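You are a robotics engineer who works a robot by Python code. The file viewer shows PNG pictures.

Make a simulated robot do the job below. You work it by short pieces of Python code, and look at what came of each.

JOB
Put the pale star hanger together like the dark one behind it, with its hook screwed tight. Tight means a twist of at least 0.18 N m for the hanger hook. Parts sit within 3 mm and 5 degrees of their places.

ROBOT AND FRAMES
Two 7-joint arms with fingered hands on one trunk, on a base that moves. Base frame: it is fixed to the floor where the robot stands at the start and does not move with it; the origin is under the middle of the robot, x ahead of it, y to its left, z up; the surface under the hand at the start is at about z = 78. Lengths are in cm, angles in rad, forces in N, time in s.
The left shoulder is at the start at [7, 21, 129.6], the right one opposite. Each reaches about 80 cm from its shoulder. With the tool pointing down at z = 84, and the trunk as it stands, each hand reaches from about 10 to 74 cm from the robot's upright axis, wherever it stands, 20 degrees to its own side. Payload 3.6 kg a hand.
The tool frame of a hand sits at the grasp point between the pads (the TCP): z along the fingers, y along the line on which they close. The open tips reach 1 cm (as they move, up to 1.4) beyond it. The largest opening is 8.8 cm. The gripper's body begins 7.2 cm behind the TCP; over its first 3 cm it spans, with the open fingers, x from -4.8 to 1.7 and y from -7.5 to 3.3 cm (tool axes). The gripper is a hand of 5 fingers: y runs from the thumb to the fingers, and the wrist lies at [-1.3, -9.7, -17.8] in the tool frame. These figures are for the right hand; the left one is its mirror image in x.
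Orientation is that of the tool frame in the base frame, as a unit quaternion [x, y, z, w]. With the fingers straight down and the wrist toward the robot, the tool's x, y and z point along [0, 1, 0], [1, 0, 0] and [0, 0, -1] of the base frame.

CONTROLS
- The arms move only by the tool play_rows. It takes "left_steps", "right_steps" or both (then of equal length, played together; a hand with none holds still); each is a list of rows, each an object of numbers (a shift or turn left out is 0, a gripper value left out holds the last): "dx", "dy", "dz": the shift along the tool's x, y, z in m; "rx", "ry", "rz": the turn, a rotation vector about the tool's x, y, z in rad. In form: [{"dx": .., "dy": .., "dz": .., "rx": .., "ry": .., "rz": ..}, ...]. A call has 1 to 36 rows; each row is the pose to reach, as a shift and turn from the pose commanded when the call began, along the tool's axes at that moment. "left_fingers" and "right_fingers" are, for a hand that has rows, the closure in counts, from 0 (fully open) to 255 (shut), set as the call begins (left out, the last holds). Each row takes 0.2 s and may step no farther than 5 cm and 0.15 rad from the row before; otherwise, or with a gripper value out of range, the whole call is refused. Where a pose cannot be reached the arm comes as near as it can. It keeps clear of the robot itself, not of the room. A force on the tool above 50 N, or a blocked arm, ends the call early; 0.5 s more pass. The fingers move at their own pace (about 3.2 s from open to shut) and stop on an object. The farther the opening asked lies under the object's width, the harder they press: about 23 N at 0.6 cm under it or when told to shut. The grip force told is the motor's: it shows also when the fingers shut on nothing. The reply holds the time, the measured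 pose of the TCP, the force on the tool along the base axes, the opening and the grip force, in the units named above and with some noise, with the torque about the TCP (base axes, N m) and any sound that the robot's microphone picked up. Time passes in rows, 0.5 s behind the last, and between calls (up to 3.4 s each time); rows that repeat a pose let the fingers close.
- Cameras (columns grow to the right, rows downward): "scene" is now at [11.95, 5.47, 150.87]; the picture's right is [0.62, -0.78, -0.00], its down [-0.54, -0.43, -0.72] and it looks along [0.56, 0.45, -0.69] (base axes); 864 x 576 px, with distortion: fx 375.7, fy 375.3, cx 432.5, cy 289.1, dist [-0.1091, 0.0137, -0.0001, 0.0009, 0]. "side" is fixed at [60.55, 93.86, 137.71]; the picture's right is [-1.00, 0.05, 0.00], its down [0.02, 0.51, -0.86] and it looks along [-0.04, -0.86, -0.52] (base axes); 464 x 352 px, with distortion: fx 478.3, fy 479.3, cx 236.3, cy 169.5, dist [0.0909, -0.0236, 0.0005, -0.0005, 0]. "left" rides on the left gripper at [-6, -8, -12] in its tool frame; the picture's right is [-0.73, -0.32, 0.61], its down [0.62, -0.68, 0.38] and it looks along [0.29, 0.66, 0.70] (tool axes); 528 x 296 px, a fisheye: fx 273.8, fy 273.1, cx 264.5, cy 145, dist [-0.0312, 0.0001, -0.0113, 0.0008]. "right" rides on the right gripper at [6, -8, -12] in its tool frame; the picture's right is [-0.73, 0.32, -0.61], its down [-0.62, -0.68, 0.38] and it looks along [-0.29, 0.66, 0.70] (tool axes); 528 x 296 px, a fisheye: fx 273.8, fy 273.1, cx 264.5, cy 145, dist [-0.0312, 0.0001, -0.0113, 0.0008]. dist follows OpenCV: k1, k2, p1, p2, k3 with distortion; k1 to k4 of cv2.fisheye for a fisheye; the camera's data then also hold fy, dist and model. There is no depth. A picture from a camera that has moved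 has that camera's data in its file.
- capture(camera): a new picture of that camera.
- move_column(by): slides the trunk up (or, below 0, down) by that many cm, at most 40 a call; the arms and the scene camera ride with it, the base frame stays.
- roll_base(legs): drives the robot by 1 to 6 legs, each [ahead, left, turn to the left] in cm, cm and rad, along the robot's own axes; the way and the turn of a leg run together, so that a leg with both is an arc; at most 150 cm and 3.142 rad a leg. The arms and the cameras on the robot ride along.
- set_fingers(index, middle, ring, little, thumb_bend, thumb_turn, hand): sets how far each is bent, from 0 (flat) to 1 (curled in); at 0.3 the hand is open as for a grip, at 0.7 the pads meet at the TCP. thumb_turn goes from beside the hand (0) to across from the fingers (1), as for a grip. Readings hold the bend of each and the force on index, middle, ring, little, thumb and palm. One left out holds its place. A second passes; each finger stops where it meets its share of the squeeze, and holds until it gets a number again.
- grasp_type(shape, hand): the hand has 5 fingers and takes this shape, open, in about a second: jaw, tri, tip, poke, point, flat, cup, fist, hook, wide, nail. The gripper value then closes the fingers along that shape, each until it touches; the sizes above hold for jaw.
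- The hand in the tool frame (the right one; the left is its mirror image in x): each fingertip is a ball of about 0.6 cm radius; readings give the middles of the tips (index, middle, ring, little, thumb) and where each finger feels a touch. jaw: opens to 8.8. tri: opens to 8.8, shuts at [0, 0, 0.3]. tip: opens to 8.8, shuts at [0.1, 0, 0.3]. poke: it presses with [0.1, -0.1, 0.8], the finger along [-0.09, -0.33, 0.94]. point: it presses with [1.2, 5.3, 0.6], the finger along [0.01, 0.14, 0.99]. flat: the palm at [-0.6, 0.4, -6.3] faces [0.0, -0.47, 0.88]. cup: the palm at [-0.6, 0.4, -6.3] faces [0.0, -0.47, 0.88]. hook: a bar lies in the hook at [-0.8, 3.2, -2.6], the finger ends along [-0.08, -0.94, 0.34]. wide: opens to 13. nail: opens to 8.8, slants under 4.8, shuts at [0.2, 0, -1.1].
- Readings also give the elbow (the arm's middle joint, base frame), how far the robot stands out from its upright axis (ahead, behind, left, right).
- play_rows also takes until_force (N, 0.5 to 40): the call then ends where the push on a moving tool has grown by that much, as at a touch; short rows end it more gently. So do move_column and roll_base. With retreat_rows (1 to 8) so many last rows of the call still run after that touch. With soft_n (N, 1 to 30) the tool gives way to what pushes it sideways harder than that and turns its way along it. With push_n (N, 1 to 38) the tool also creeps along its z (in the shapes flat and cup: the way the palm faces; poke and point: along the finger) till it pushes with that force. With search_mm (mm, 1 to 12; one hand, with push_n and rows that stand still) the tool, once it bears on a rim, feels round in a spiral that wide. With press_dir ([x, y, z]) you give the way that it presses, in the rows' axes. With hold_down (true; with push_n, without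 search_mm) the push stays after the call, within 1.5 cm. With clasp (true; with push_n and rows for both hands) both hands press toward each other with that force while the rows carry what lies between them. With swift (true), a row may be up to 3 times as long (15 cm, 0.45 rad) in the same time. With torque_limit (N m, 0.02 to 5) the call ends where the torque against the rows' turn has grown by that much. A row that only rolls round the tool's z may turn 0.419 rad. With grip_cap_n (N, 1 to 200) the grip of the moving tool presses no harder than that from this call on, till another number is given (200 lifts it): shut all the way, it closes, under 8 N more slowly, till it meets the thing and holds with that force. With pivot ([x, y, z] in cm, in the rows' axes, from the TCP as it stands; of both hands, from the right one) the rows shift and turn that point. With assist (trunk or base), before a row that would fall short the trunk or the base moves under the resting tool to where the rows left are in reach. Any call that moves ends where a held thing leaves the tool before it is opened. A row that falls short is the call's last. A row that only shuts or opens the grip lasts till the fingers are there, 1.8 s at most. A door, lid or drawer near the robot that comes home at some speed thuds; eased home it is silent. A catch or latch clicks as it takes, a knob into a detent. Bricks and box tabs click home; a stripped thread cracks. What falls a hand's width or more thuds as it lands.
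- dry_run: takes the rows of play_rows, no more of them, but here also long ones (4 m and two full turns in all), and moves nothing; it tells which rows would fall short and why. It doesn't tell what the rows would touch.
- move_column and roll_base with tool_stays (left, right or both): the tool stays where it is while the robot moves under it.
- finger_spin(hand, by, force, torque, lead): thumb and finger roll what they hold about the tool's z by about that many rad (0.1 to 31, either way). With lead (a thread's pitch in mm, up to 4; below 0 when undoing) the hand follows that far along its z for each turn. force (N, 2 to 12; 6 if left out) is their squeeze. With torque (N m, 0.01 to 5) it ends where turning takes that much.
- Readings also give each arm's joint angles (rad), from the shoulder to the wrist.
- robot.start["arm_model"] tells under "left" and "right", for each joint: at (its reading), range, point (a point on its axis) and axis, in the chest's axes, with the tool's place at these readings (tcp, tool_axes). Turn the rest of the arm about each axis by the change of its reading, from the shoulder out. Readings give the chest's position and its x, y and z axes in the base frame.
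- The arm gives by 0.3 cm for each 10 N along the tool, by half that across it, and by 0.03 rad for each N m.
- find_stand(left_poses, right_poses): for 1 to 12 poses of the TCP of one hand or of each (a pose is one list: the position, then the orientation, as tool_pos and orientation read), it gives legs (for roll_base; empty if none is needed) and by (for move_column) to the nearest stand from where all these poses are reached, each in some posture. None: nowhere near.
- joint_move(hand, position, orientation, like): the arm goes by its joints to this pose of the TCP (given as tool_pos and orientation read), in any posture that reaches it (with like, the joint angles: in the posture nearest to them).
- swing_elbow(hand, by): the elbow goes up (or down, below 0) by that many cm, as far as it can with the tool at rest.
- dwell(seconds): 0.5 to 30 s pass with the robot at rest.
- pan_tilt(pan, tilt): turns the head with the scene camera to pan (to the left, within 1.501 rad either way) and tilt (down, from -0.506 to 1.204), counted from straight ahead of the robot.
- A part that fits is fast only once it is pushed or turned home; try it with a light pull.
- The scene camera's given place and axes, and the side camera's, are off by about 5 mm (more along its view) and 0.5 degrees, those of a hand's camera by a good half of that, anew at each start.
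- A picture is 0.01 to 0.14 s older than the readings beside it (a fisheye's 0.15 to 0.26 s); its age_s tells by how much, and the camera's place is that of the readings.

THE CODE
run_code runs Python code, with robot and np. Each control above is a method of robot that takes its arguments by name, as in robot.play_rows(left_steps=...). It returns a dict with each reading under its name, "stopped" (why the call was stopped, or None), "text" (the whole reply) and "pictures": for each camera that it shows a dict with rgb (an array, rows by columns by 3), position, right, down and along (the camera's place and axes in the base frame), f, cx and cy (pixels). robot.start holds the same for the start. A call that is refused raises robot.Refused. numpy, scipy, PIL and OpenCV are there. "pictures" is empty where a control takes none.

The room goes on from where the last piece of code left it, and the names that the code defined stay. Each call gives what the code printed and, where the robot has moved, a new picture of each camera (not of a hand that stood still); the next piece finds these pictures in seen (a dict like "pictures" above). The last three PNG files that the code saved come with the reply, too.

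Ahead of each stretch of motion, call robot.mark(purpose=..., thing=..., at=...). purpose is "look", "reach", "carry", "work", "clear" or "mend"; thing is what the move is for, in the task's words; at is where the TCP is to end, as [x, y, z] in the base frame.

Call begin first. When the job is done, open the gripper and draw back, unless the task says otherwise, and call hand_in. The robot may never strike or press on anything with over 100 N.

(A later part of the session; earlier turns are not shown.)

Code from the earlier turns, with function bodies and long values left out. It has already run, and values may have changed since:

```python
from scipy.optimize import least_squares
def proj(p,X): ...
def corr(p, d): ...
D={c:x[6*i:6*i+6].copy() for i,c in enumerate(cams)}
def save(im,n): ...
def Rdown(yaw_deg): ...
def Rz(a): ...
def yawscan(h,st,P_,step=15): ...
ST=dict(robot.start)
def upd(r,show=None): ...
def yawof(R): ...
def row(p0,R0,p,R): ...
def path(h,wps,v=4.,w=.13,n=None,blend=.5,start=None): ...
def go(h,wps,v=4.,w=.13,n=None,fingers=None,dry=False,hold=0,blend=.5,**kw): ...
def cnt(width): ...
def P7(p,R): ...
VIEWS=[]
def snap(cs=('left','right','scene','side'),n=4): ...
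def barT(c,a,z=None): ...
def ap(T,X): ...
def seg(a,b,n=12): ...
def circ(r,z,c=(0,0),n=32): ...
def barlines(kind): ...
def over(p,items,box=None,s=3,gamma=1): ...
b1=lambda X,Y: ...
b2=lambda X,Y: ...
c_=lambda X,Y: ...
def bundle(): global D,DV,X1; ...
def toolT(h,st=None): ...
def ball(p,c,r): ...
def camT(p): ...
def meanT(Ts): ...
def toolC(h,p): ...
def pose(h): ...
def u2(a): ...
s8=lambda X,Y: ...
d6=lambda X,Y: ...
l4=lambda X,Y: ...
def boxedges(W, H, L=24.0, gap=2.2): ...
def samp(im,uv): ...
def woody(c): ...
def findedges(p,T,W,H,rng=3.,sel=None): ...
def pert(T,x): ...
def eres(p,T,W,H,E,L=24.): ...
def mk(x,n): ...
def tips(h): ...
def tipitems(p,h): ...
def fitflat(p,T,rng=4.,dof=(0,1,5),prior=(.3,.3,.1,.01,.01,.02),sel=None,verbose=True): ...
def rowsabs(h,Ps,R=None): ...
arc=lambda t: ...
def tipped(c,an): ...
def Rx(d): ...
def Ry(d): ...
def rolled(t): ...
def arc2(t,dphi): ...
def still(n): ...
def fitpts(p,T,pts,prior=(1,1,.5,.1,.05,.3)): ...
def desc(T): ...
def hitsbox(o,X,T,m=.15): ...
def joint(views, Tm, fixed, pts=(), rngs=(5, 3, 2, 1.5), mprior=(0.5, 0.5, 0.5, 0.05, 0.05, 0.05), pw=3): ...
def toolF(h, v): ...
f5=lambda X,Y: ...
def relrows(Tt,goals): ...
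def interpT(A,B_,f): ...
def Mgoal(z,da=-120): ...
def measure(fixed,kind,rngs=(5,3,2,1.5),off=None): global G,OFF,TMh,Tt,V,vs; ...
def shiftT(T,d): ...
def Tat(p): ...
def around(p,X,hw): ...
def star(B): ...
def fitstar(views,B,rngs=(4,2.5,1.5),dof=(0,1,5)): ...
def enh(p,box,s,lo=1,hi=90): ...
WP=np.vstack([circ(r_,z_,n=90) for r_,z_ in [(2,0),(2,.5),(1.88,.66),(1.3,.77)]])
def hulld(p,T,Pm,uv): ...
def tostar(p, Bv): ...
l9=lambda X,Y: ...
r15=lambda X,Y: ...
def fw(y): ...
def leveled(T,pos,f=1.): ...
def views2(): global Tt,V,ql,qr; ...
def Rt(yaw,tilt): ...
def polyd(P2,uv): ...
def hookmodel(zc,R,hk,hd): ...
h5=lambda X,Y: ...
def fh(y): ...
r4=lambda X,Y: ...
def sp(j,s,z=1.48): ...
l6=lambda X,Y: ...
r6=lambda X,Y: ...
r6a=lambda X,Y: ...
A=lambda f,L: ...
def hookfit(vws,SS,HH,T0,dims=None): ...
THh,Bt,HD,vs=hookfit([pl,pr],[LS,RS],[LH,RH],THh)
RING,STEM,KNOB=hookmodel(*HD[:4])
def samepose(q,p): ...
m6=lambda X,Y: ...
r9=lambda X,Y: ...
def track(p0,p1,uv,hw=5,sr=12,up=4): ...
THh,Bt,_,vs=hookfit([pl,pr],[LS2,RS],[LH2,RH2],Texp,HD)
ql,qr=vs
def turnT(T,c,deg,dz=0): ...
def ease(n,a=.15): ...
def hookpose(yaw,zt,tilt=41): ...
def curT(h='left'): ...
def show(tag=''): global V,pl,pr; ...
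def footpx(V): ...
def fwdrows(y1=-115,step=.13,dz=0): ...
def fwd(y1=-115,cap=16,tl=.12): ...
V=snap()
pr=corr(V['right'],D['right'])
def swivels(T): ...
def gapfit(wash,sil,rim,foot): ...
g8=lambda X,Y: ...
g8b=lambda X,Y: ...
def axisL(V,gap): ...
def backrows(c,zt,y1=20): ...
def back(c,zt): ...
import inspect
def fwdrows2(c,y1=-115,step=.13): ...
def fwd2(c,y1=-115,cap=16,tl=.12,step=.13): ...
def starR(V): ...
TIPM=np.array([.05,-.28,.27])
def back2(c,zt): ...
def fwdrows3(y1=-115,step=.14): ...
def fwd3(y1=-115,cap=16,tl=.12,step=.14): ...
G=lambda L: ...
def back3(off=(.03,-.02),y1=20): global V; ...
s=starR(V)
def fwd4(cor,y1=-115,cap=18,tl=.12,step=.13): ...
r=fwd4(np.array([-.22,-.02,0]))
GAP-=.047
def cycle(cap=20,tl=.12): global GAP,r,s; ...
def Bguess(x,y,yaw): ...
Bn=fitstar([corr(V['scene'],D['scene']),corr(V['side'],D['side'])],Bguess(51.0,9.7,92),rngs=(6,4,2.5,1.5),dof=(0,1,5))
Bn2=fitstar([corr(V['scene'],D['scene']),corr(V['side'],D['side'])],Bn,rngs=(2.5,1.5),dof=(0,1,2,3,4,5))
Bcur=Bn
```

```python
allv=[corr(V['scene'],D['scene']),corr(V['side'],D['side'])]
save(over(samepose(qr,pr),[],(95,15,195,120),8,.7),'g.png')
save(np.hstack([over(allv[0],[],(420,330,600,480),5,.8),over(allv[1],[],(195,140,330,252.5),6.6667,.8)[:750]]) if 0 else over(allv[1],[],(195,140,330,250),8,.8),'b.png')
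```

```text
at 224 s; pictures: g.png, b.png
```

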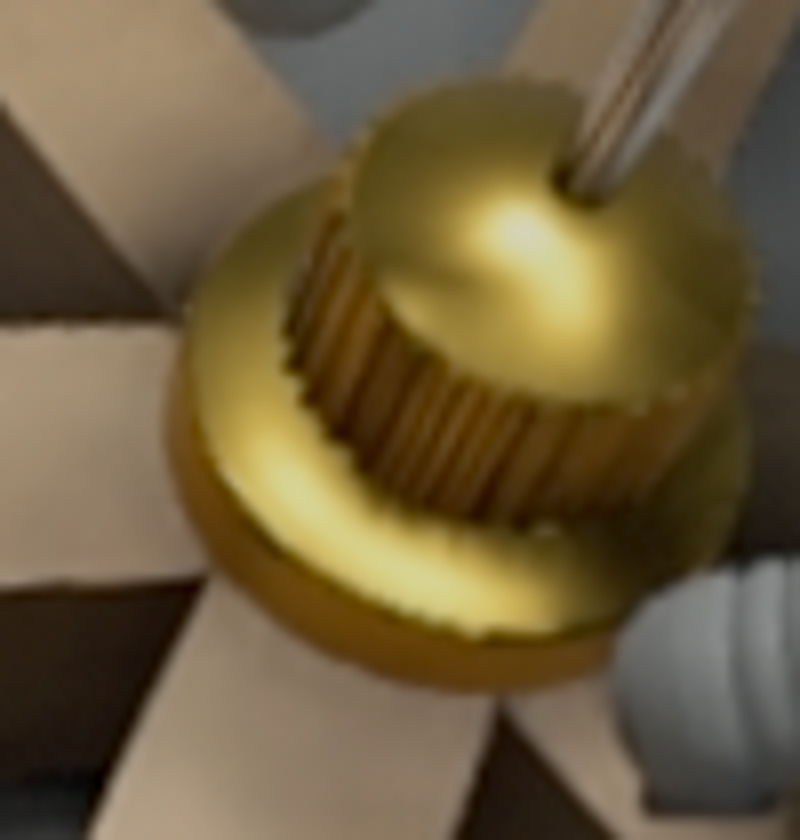

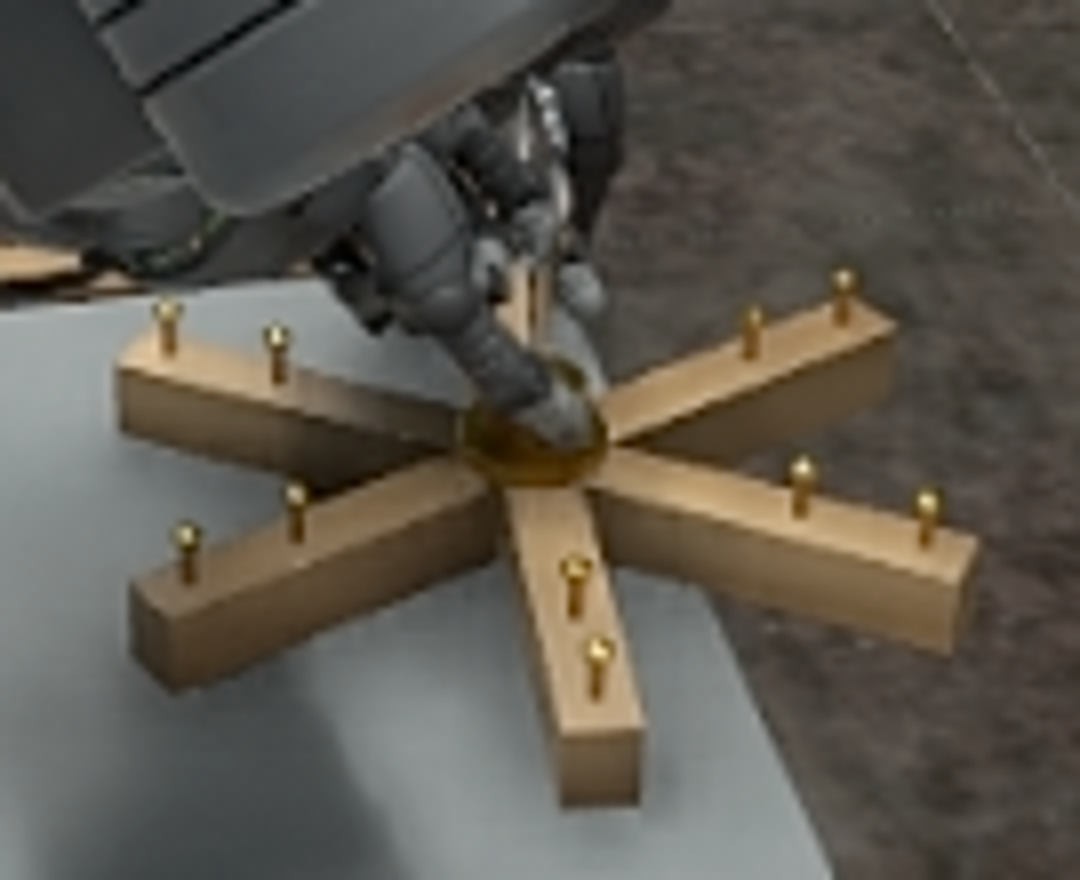

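```python
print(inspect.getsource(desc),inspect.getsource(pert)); print(Bn2)
for Vv in (VIEWS[-1],):
    vs=[corr(Vv['scene'],D['scene']),corr(Vv['side'],D['side'])]
    fitstar(vs,Bn,rngs=(2.5,1.5,1.5),dof=(0,1,2,3,4,5))
    fitstar([corr(Vv['left'],D['left'])],Bn,rngs=(4,2.5,1.5),dof=(0,1,2,3,4,5))
    fitstar([samepose(qr,pr)],Bn,rngs=(4,2.5,1.5),dof=(0,1,2,3,4,5))
x=gapfit(G([(310,180),(235,230),(190,295),(165,380),(175,470),(215,560),(290,630),(370,672),(460,694),(540,692),(600,676),(735,535),(752,470),(745,410)]),
 G([(500,73),(430,85),(370,125),(322,200),(284,320),(293,385),(340,450),(410,505),(500,526),(590,523),(660,485),(725,385),(757,300),(740,225)]),
 G([(350,240),(395,325),(470,378),(550,405),(640,412),(700,385)]),G([(583,183)])[0])
```

```text
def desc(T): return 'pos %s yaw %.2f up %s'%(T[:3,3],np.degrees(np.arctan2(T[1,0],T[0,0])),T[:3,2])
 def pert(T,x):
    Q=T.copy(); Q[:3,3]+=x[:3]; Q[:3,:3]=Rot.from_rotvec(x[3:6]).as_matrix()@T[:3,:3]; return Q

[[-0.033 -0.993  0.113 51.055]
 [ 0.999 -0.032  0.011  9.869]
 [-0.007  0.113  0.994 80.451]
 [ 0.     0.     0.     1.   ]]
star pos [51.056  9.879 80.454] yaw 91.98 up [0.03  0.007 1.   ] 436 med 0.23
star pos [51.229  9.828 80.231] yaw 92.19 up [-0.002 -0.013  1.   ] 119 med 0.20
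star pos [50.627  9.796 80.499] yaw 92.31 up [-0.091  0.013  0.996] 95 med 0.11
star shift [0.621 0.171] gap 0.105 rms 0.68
at 224 s; pictures: none, as the robot has not moved
```

```python
c=np.array([51.08,9.95,81.88]); rows=backrows(c,c[2]); txt=robot.dry_run(left_steps=rows)['text']; print(txt[:200])
if 'every row' in txt:
    robot.mark(purpose='mend',thing='hanger hook',at=[51.3,10.2,82.1])
    upd(robot.play_rows(left_steps=rows),['left','right'])
    GAP=.04; show('0'); s=starR(V); X,Xs=axisL(V,GAP); P=ap(curT(),TIPM)[0]; e=P-(X+Xs)/2; print(P,'u',e[:2]@[-.34,.94],'y',e[:2]@[.94,.34])
```

```text
every row is in reach
left fingertips at the last pose, as now bent (base frame): [[54.0, 11.1, 81.7], [50.0, 13.2, 84.5], [49.2, 14.5, 84.1], [48.7, 15.4, 83.9], [48.7, 9.0, 81.8]]
t 227.9 stopped: None {'right_touch': [[0.54, 0.99, 0.29], [-0.8, 0.73, 0.25], [-2.24, 0.61, -0.01], None, [-0.13, -1.1, 0.15]], "left joints allow a turn about the tool's z of": [3.316, -1.047]}
  left [51.427 10.156 81.912] yaw 20.40 z-axis [ 0.225 -0.613 -0.757] F [0.6, -0.3, -0.1] M [-0.03, 0.0, 0.03] w 4.4 g 0.0 [0.1, 0.0, 0.0, 0.0, 0.1, 0.0] q [0.391, 0.335, -1.829, 1.845, 2.506, 1.363, -0.585]
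  right [51.663  0.762 79.494] yaw 12.39 z-axis [-0.001 -0.001 -1.   ] F [0.9, 0.2, 0.6] M [-0.03, 0.01, -0.11] w 1.25 g 18.4 [11.8, 3.4, 2.7, 0.0, 17.7, 0.0] q [0.182, 1.026, -1.431, 2.154, -0.384, -1.0, 1.496]
star pos [50.834  9.982 80.39 ] yaw 92.52 up [0. 0. 1.] 112 med 0.33
star pos [51.028  9.912 80.39 ] yaw 93.02 up [0. 0. 1.] 61 med 0.18
foot [278.  192.5] 0.95 [51.126  9.913 82.853] star [51.028  9.912]
[51.212  9.928 81.676] u -0.03118111662986508 y 0.13157271863966485
at 228 s; pictures: scene, left, side, a0.png
```

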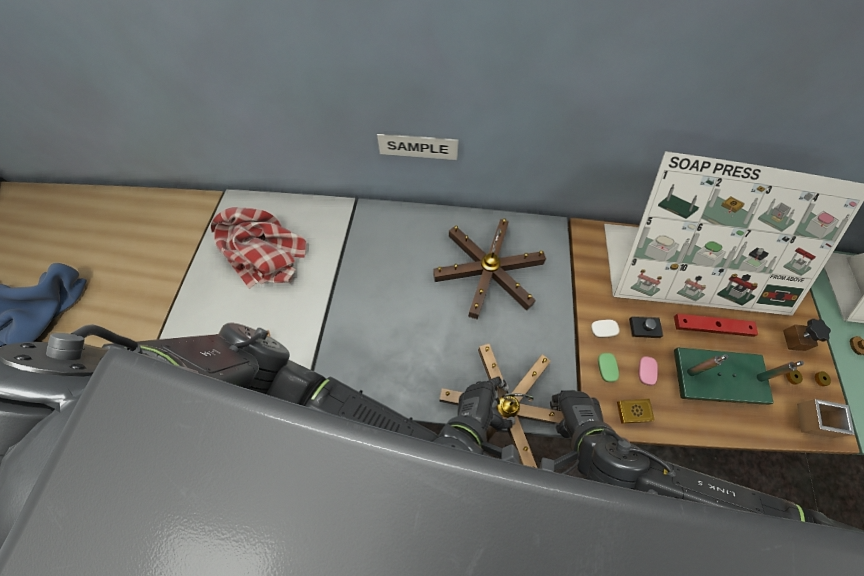

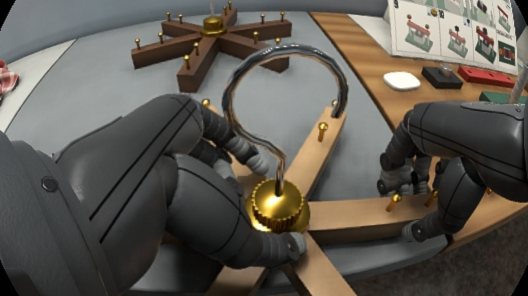

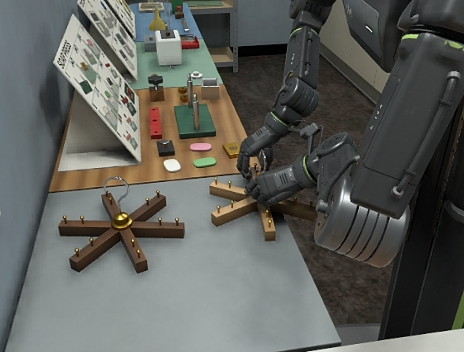

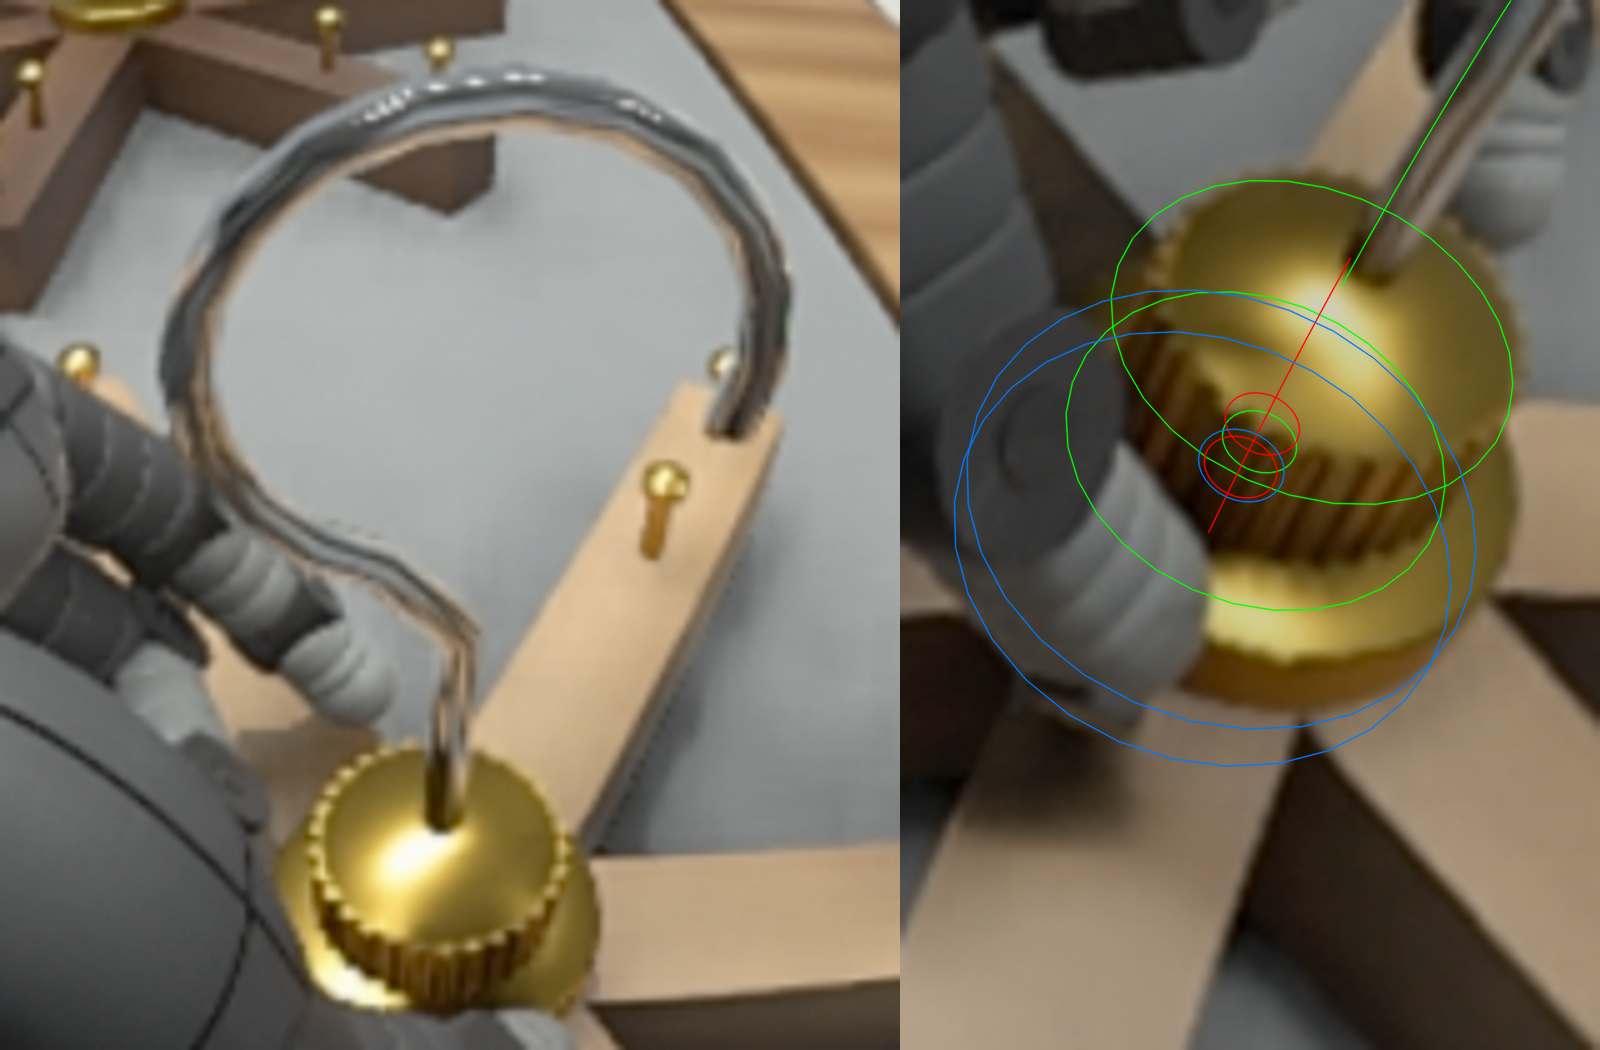

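```python
def gripok():
    f=np.array(ST['left_fingertips']); return abs(f[0,1]-f[4,1]-3.35)<.3 and abs(f[0,0])<.3 and abs(f[4,0])<.3 and np.linalg.norm(ST['left_contact_force'])<7
def fwd5(cor,y1=-115,cap=18,tl=.12,step=.12):
    T0,rows=fwdrows3(y1,step); txt=robot.dry_run(left_steps=rows)['text']
    if 'every row' not in txt: print(txt); return None
    robot.mark(purpose='work',thing='hanger hook',at=[float(v) for v in T0[:3,3]])
    upd(robot.play_rows(left_steps=relrows(T0,[shiftT(T0,cor)]*7),left_fingers=255,grip_cap_n=cap),['left']); print(ST['left_fingertips'][0],ST['left_fingertips'][4])
    if not gripok(): print('bad grip'); return None
    r=upd(robot.play_rows(left_steps=rows,torque_limit=tl),['left','right']); print(ST['left_fingertips'][0],ST['left_fingertips'][4]); return r
r=fwd5(np.array([-.05,-.02,.17]))
show('1'); print(ap(curT(),TIPM), starR(V)-s)
```

```text
t 230.0 stopped: None {'left_mean force': [0.01, 0.24, 0.21], 'left_touch': [[-0.03, 1.56, 0.9], None, None, None, [0.38, -2.14, 0.7]], 'right_mean force': [0.25, -0.27, 1.02], 'right_touch': [[0.3, 1.0, 0.29], [-0.77, 0.74, 0.31], [-2.22, 0.66, -0.03], None, [-0.2, -1.07, 0.24]], "left joints allow a turn about the tool's z of": [3.316, -1.047]}
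  left [51.344 10.137 82.094] yaw 20.42 z-axis [ 0.224 -0.613 -0.758] F [0.1, 1.1, 0.1] M [-0.02, 0.09, 0.07] w 1.97 g 17.9 [14.7, 0.0, 0.1, 0.0, 14.6, 0.0] q [0.353, 0.342, -1.785, 1.848, 2.487, 1.344, -0.618]
[-0.19, 1.51, 0.45] [-0.02, -2.08, 0.25]
t 235.3 stopped: None {'left_touch': [[0.09, 1.61, 0.85], None, None, None, [0.42, -1.98, 0.74]], 'right_touch': [[0.63, 1.02, 0.28], [-0.84, 0.8, 0.4], [-2.2, 0.48, -0.01], None, [-0.04, -1.08, 0.18]], "left joints allow a turn about the tool's z of": [0.349, -2.094]}
  left [50.974  9.696 82.122] yaw -115.24 z-axis [-0.584  0.28  -0.762] F [-0.1, -2.4, -2.2] M [-0.01, -0.03, 0.03] w 1.95 g 17.8 [15.8, 0.0, 0.1, 0.1, 15.0, 0.0] q [0.99, -0.045, -1.965, 1.023, 2.234, -1.131, -1.014]
  right [51.621  0.804 79.567] yaw 12.41 z-axis [ 0.001  0.001 -1.   ] F [-0.4, 1.0, 1.0] M [-0.01, -0.01, -0.02] w 1.22 g 18.4 [11.1, 3.0, 3.5, 0.0, 18.0, 0.1] q [0.18, 1.026, -1.431, 2.157, -0.387, -1.004, 1.494]
[-0.11, 1.59, 0.4] [0.09, -2.01, 0.36]
star pos [50.501  9.959 80.39 ] yaw 93.63 up [0. 0. 1.] 88 med 0.36
[[50.97  10.009 81.885]] [-0.334 -0.023  0.   ]
at 235 s; pictures: scene, left, side, a1.png
```

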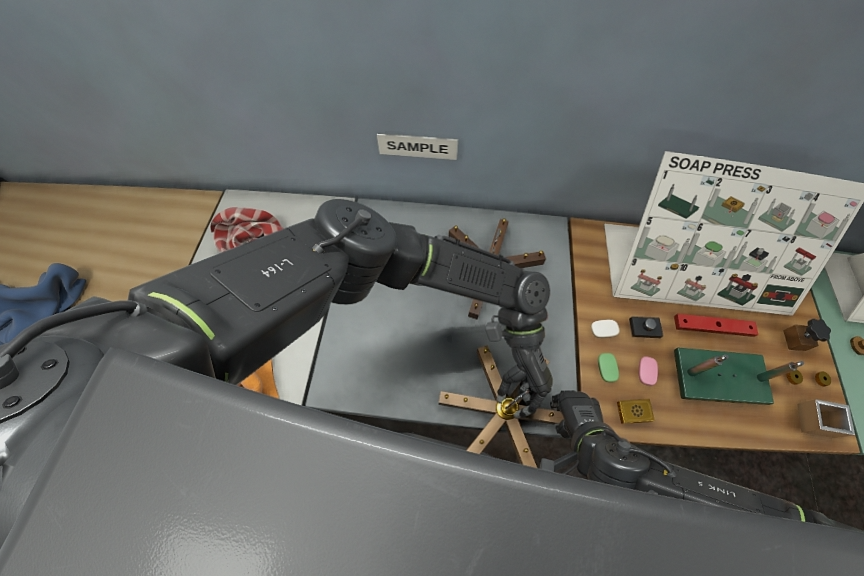

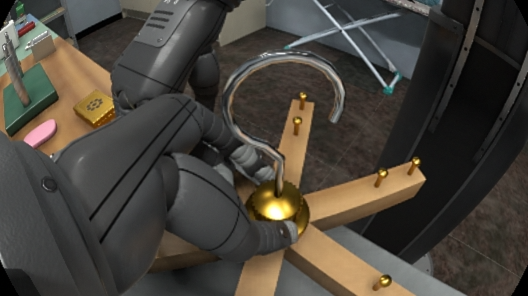

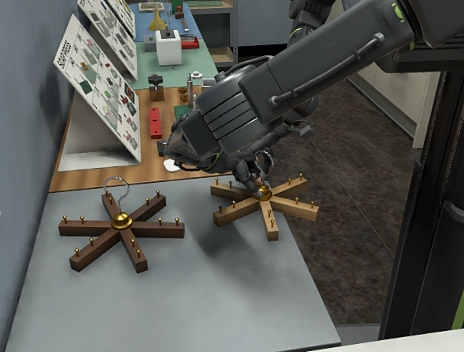

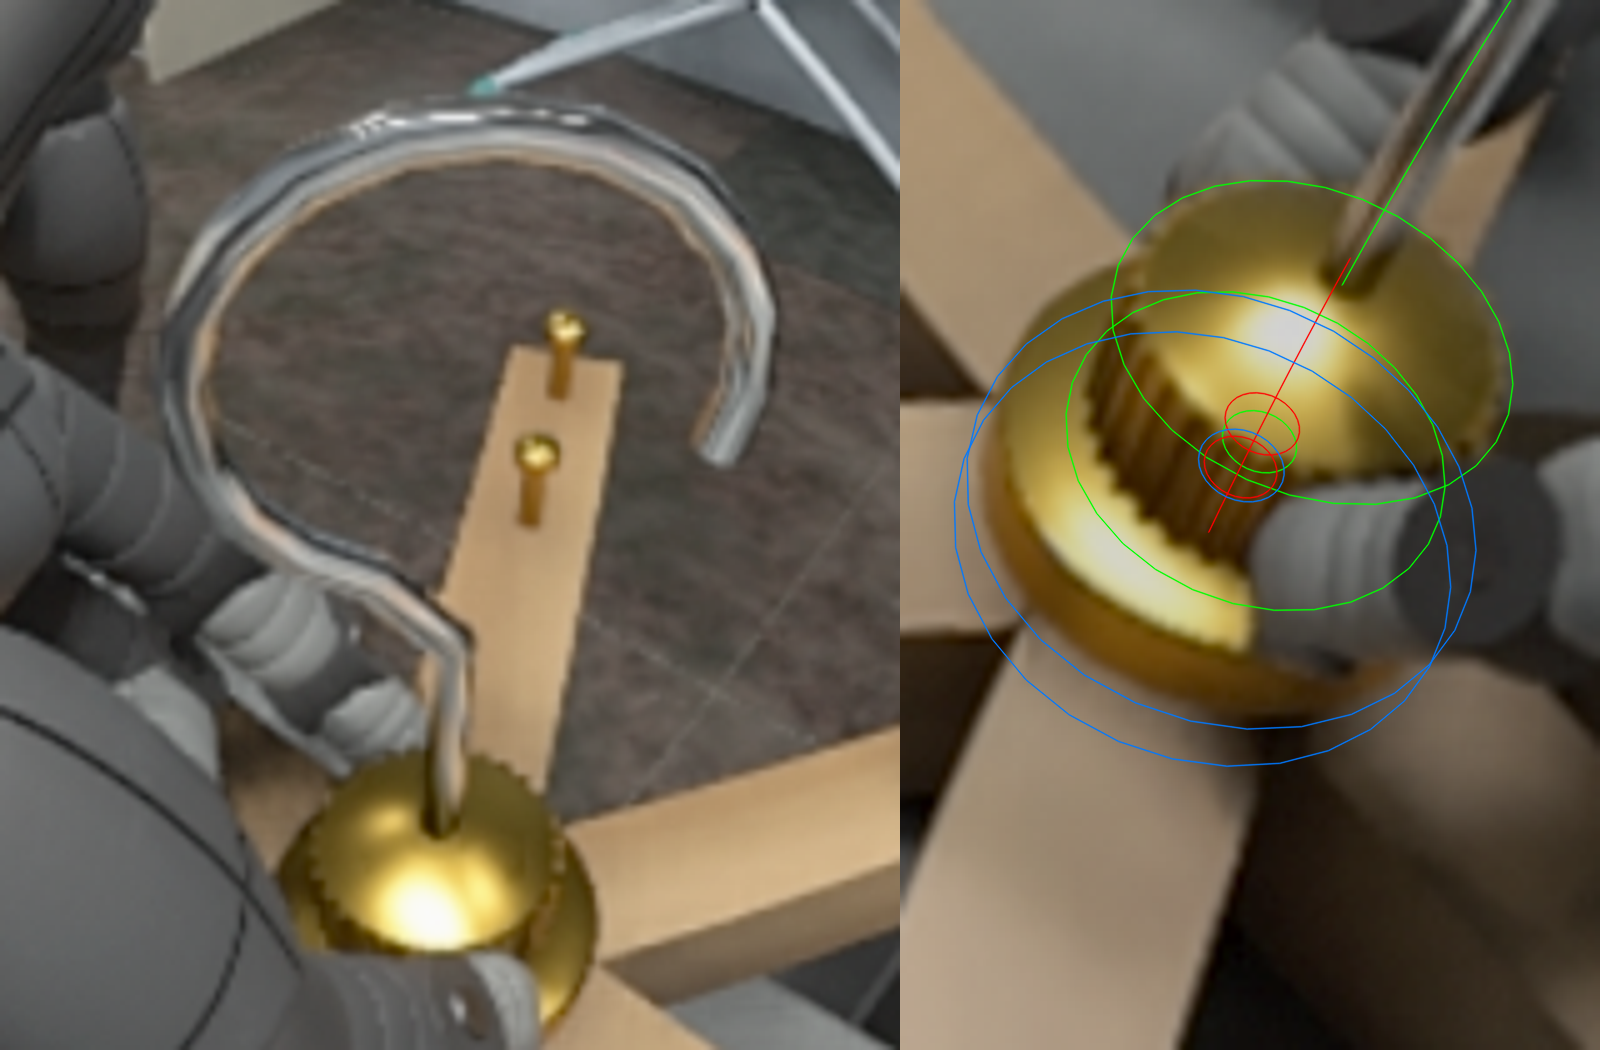

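```python
from scipy.ndimage import map_coordinates, gaussian_filter
from scipy.spatial import ConvexHull
print(WP[:,2].min(),WP[:,2].max(),np.unique(np.round(np.c_[np.hypot(WP[:,0],WP[:,1]),WP[:,2]],2),axis=0))
knob=KNOB.copy(); knob[:,:2]*=HD[4]/1.4
def sat(p):
    a=p['rgb'].astype(float); return gaussian_filter((a[...,0]+a[...,1])/2-a[...,2],.5)/(gaussian_filter(a[...,:2].mean(2),.5)+5)
def hullpts(uv,angs):
    h=ConvexHull(uv); P=uv[h.vertices]; out=[]
    for a in np.radians(angs):
        n=np.array([np.cos(a),np.sin(a)]); out.append((P[np.argmax(P@n)],n))
    return out
def autogap(Vv,s0,g0=.15,vis=False):
    p=samepose(qr,corr(Vv['right'],D['right'])); S=sat(p); x=np.r_[s0[:2]-Bt[:2,3],g0]
    for rg in (5,3,2):
        Tw=shiftT(Bt,[x[0],x[1],0]); Th=shiftT(Tw,[0,0,.8+x[2]]); E=[]
        for T,M,angs in ((Tw,WP,np.r_[0:45:5,70:116:5]),(Th,knob,np.r_[-135:-84:5,-25:6:5])):
            L=[]
            for q,n in hullpts(proj(qr,ap(T,M)),angs):
                t=np.arange(-rg,rg+.01,.1); v=map_coordinates(S,[q[1]+t*n[1],q[0]+t*n[0]],order=3); g=-np.gradient(v); k=np.argmax(g)
                if 0<k<len(t)-1: L.append(q+t[k]*n)
            E.append(np.array(L))
        f=lambda y:np.r_[hulld(qr,shiftT(Bt,[y[0],y[1],0]),WP,E[0]),hulld(qr,shiftT(Bt,[y[0],y[1],.8+y[2]]),knob,E[1])]
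        so=least_squares(f,x,x_scale=.1,loss='cauchy',f_scale=.6); x=so.x
    return x,np.median(np.abs(so.fun)),len(so.fun)
import io,contextlib
for i,Vv in enumerate(VIEWS):
    if 'right' in Vv and 'side' in Vv and 'scene' in Vv and Vv['st']['time']>125:
        q=Vv['st']['left_joint angles']
        if q[5]<0: continue
        with contextlib.redirect_stdout(io.StringIO()):
            B=fitstar([corr(Vv['scene'],D['scene']),corr(Vv['side'],D['side'])],Bguess(*( (49.85,9.6,98.5) if Vv['st']['time']<179 else (50.35,9.7,96) if Vv['st']['time']<220 else (51,9.85,92))),rngs=(6,4,2.5,1.5))
        try: print(i,Vv['st']['time'],autogap(Vv,B[:3,3]+[-.05,.08,0]))
        except Exception as e: print(i,e)
```

```text
0.0 0.77 [[1.3  0.77]
 [1.88 0.66]
 [2.   0.  ]
 [2.   0.5 ]]
44 130.1 (array([-0.055, -0.032,  0.206]), np.float64(0.46571099877783695), 35)
47 144.3 (array([-0.297, -0.057,  0.154]), np.float64(0.2519448932726567), 36)
48 144.3 (array([-0.297, -0.057,  0.162]), np.float64(0.3126234340275218), 34)
50 158.2 (array([-0.457, -0.08 ,  0.122]), np.float64(0.31816711863399405), 35)
52 172.2 (array([-0.482, -0.079,  0.064]), np.float64(0.277442150242301), 34)
55 186.3 (array([0.214, 0.034, 0.015]), np.float64(0.330850878843421), 37)
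58 200.1 (array([ 0.239,  0.052, -0.024]), np.float64(0.3260169135151614), 35)
61 214.1 (array([-0.012,  0.032, -0.062]), np.float64(0.17464393264802425), 37)
64 227.9 (array([ 0.597,  0.186, -0.066]), np.float64(0.1511518285908835), 36)
at 235 s; pictures: none, as the robot has not moved
```

```python
GAP=0.0
def back4(zt,off=(.17,.03),y1=20):
    global V,Bcur
    robot.mark(purpose='work',thing='hanger hook',at=[float(v) for v in curT()[:3,3]])
    upd(robot.play_rows(left_steps=still(1),left_fingers=cnt(4.1)))
    V=snap(); Bcur=fitstar([corr(V['scene'],D['scene']),corr(V['side'],D['side'])],Bcur,rngs=(6,4,2.5,1.5)); s=(starR(V)+Bcur[:3,3])/2; c=np.r_[s[:2]+off,zt]
    rows=backrows(c,zt,y1); txt=robot.dry_run(left_steps=rows)['text']
    if 'every row' not in txt or np.linalg.norm(c[:2]-ap(curT(),TIPM)[0][:2])>.8: print(txt,c); return None
    return upd(robot.play_rows(left_steps=rows),['left'])
def centre():
    show('0'); X,Xs=axisL(V,GAP); P=ap(curT(),TIPM)[0]; e=P-(X+Xs)/2; u,y=e[:2]@[-.34,.94],e[:2]@[.94,.34]; print(P,'u',u,'y',y); return u,y,P[2]
r=back4(82.02,(.11,.06)); u,y,z=centre(); print(autogap(V,starR(V)))
if r and abs(u+.03)<.1 and abs(y)<.25 and 81.85<z<82.1:
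    r=fwd5(np.array([0,0,81.98-z])); show('1')
```

```text
star pos [50.815  9.858 80.39 ] yaw 92.84 up [0. 0. 1.] 427 med 0.24
star pos [50.508  9.883 80.39 ] yaw 93.09 up [0. 0. 1.] 82 med 0.21
t 240.7 stopped: None {'right_touch': [[0.52, 1.01, 0.41], [-0.8, 0.83, 0.38], [-2.31, 0.55, -0.09], None, [0.01, -1.14, 0.18]], "left joints allow a turn about the tool's z of": [3.316, -1.047]}
  left [51.151  9.904 82.186] yaw 19.78 z-axis [ 0.219 -0.616 -0.756] F [-0.3, 0.3, -0.9] M [0.01, 0.0, -0.01] w 4.17 g 0.0 [0.0, 0.1, 0.1, 0.1, 0.1, 0.0] q [0.391, 0.337, -1.831, 1.855, 2.503, 1.363, -0.595]
star pos [50.908  9.765 80.39 ] yaw 93.48 up [0. 0. 1.] 52 med 0.28
foot [276.5 194.5] 0.98 [50.928  9.727 82.813] star [50.908  9.765]
[50.934  9.678 81.95 ] u -0.06938795355693247 y -0.007716682412246707
star pos [50.664  9.969 80.39 ] yaw 93.19 up [0. 0. 1.] 105 med 0.27
(array([ 0.403,  0.22 , -0.14 ]), np.float64(0.17205329333955888), 35)
t 243.5 stopped: None {'left_mean force': [0.07, -1.21, 0.08], 'left_touch': [[-0.12, 1.08, 0.39], None, None, None, [-0.04, -1.62, 0.21]], 'right_mean force': [-0.2, 0.45, 1.2], 'right_touch': [[0.62, 1.01, 0.41], [-0.74, 0.75, 0.42], [-2.27, 0.56, -0.04], None, [0.04, -1.17, 0.23]], "left joints allow a turn about the tool's z of": [3.316, -1.047]}
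  left [51.132  9.845 82.213] yaw 19.83 z-axis [ 0.221 -0.617 -0.756] F [0.1, -0.7, 0.8] M [-0.01, 0.07, 0.0] w 1.95 g 17.7 [14.9, 0.1, 0.0, 0.0, 15.1, 0.0] q [0.353, 0.344, -1.791, 1.857, 2.482, 1.344, -0.625]
[-0.19, 1.38, 0.38] [-0.04, -1.94, 0.17]
t 250.0 stopped: None {'left_touch': [[0.02, 1.01, 0.38], None, None, None, [0.15, -1.6, 0.14]], 'right_touch': [[0.66, 1.0, 0.43], [-0.87, 0.77, 0.32], [-2.33, 0.6, 0.02], None, [-0.02, -1.1, 0.21]], "left joints allow a turn about the tool's z of": [0.349, -2.094]}
  left [50.784  9.71  82.29 ] yaw -114.75 z-axis [-0.595  0.275 -0.755] F [-0.2, 2.4, -0.1] M [0.03, 0.03, 0.01] w 1.83 g 17.6 [15.1, 0.1, 0.1, 0.0, 17.5, 0.0] q [0.986, -0.037, -1.957, 1.031, 2.232, -1.133, -1.004]
  right [51.636  0.761 79.56 ] yaw 12.30 z-axis [ 0.001  0.    -1.   ] F [0.2, -2.9, 1.9] M [-0.03, -0.03, -0.06] w 1.22 g 18.0 [11.1, 4.7, 1.7, 0.0, 17.4, 0.1] q [0.18, 1.026, -1.431, 2.155, -0.387, -1.002, 1.496]
[0.02, 1.38, 0.34] [-0.04, -1.94, 0.17]
at 250 s; pictures: scene, side, a0.png, a1.png
```

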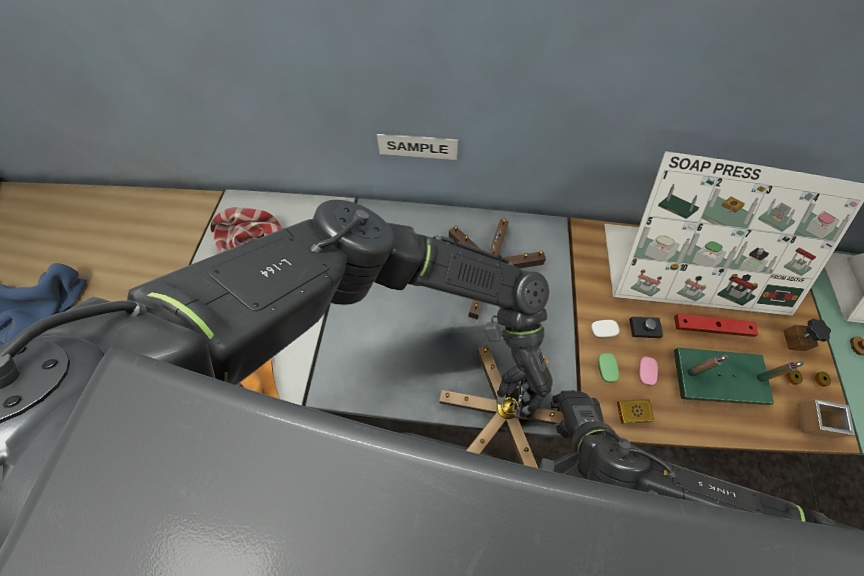

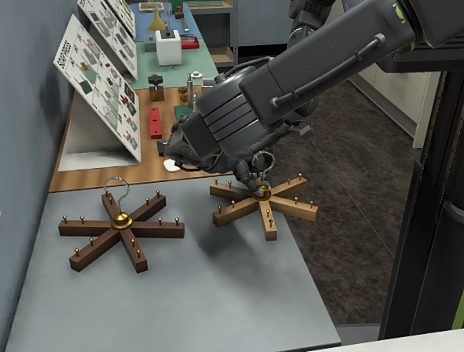

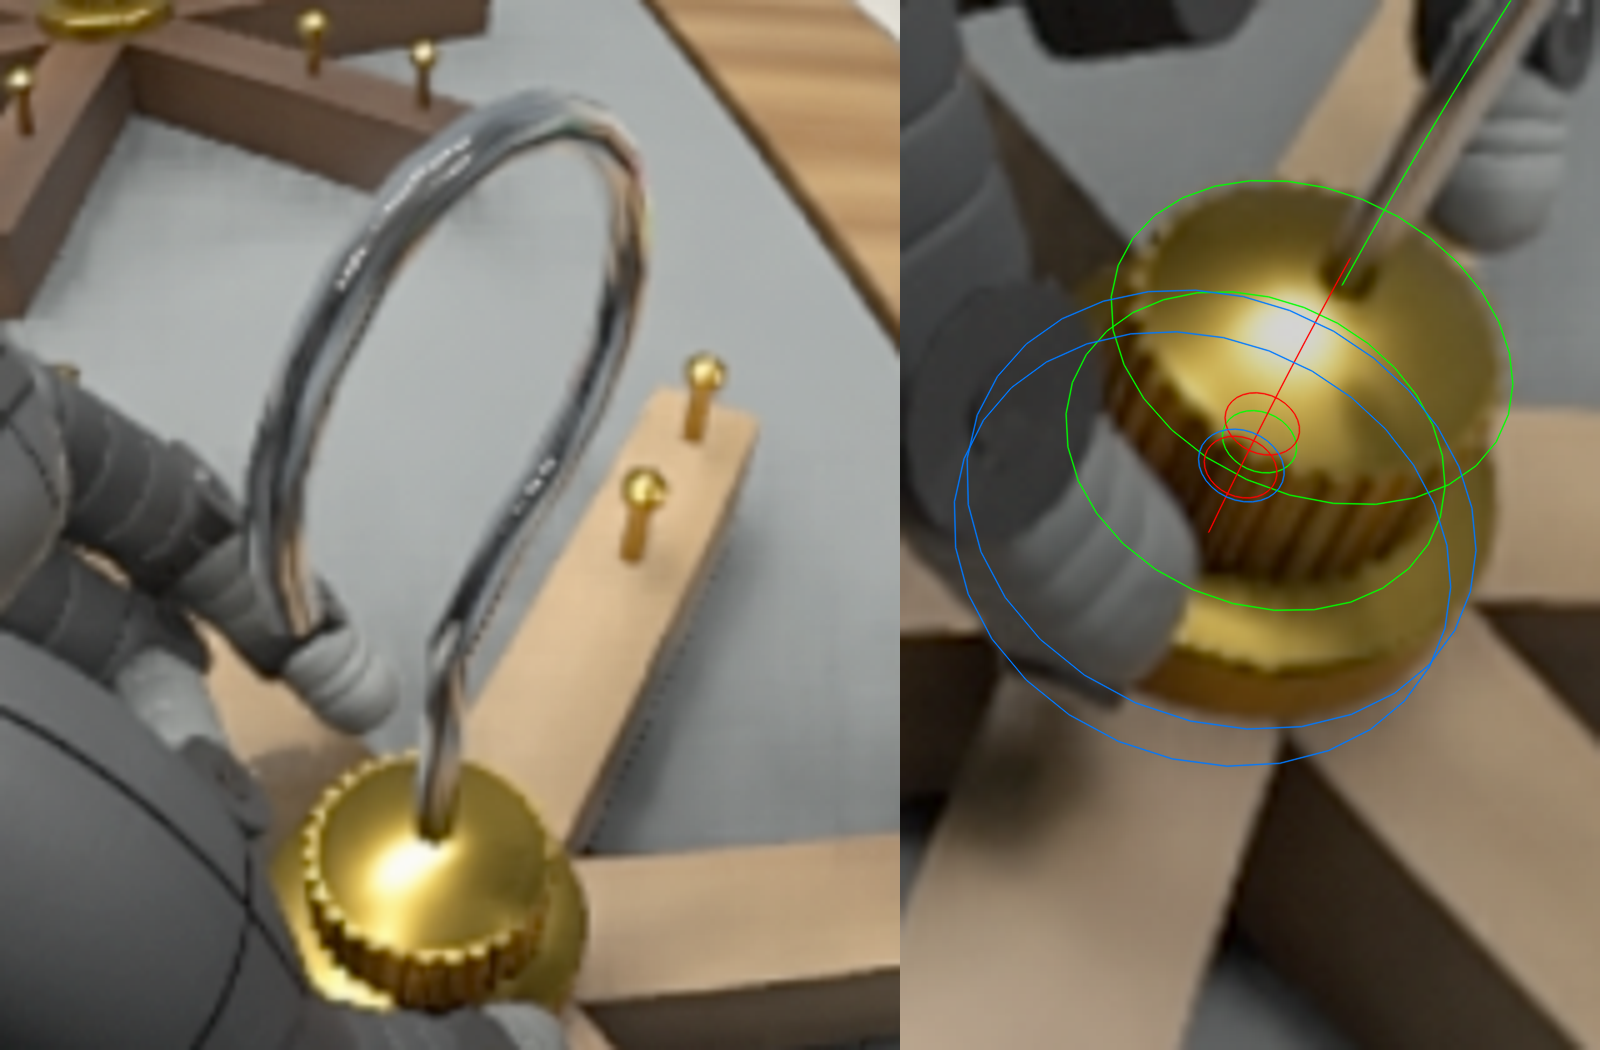

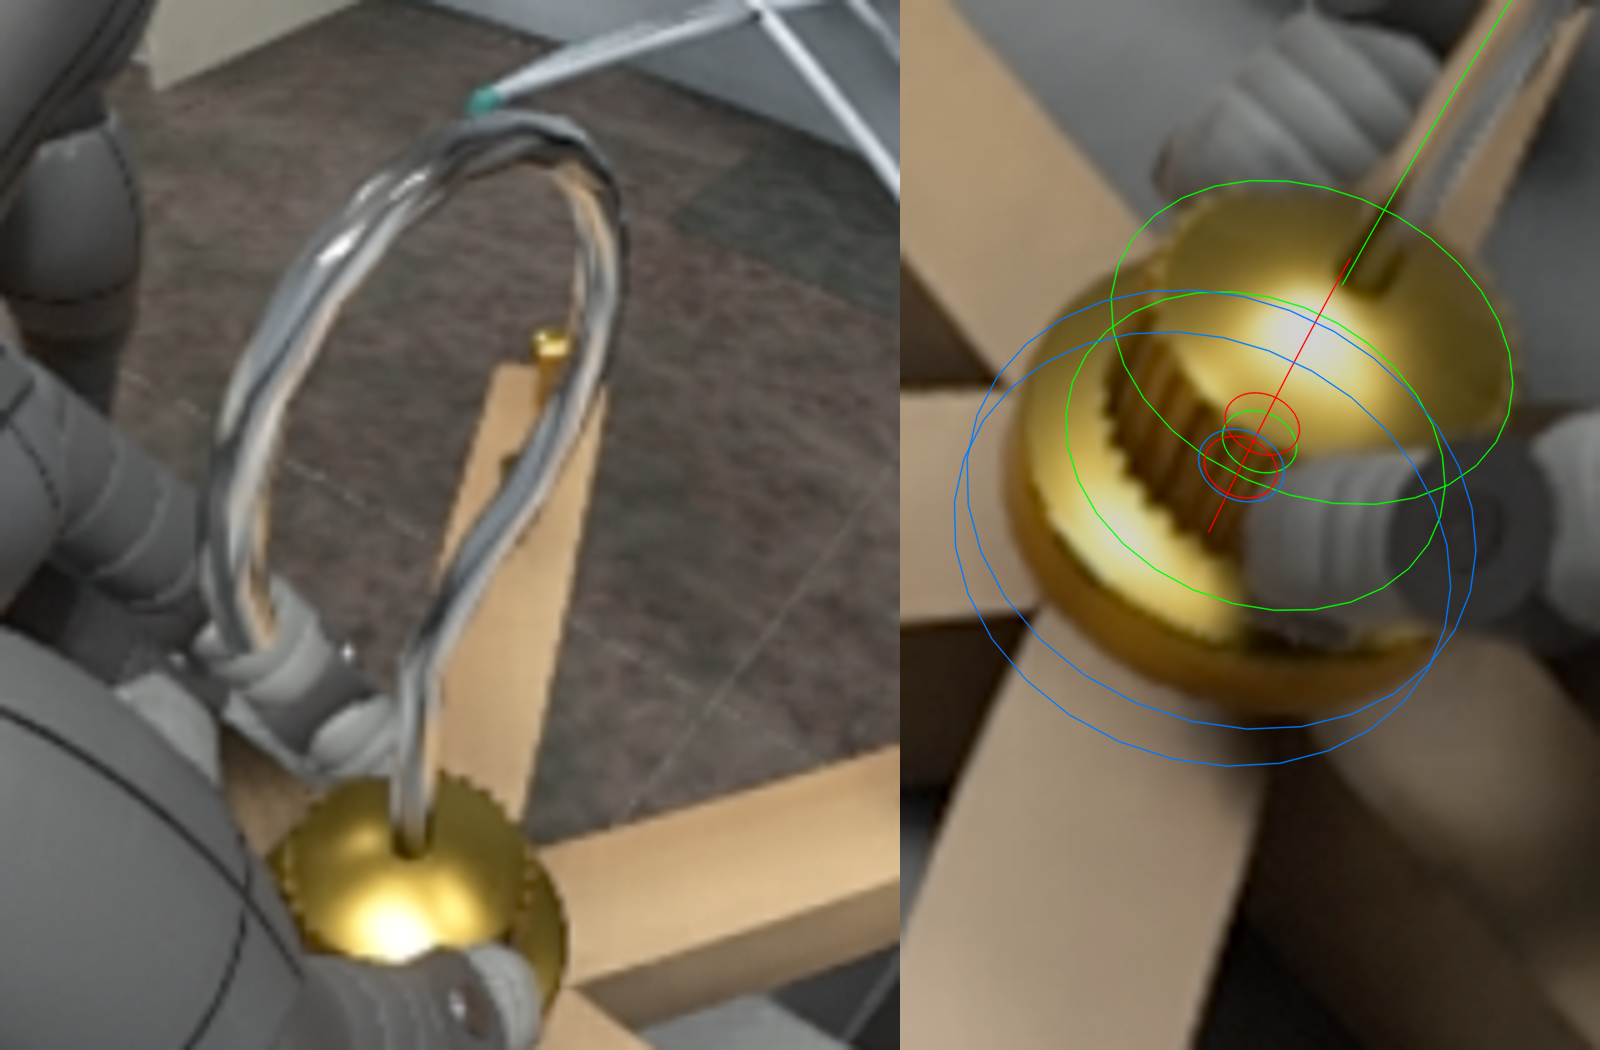

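```python
DR=np.array([0,-.08,-.08]); GAP=-.05
r=back4(82.0,(.07,.12)); u,y,z=centre(); print(autogap(V,starR(V),-.15))
if r and abs(u-.02)<.11 and abs(y)<.25 and 81.85<z<82.1:
    r=fwd5(np.array([0,0,81.96-z])); show('1')
```

```text
star pos [50.882  9.836 80.39 ] yaw 93.18 up [0. 0. 1.] 426 med 0.24
star pos [50.596  9.882 80.39 ] yaw 93.57 up [0. 0. 1.] 95 med 0.31
t 255.8 stopped: None {'right_touch': [[0.65, 1.02, 0.38], [-0.82, 0.78, 0.44], [-2.27, 0.66, -0.02], None, [-0.03, -1.13, 0.15]], "left joints allow a turn about the tool's z of": [3.316, -1.047]}
  left [51.179 10.366 82.31 ] yaw 19.73 z-axis [ 0.225 -0.614 -0.757] F [1.1, -0.9, 0.8] M [-0.01, -0.02, -0.01] w 4.08 g 0.1 [0.1, 0.1, 0.0, 0.1, 0.0, 0.0] q [0.386, 0.342, -1.829, 1.857, 2.494, 1.363, -0.599]
star pos [50.988  9.993 80.39 ] yaw 93.66 up [0. 0. 1.] 57 med 0.22
foot [280.5  194.75] 0.98 [51.054  9.959 82.763] star [50.988  9.993]
[50.964 10.142 82.071] u 0.17523521324402314 y 0.002530128644756901
star pos [50.649  9.934 80.39 ] yaw 93.69 up [0. 0. 1.] 120 med 0.34
(array([ 0.431,  0.172, -0.155]), np.float64(0.21260363291065687), 37)
at 256 s; pictures: scene, left, side, a0.png
```

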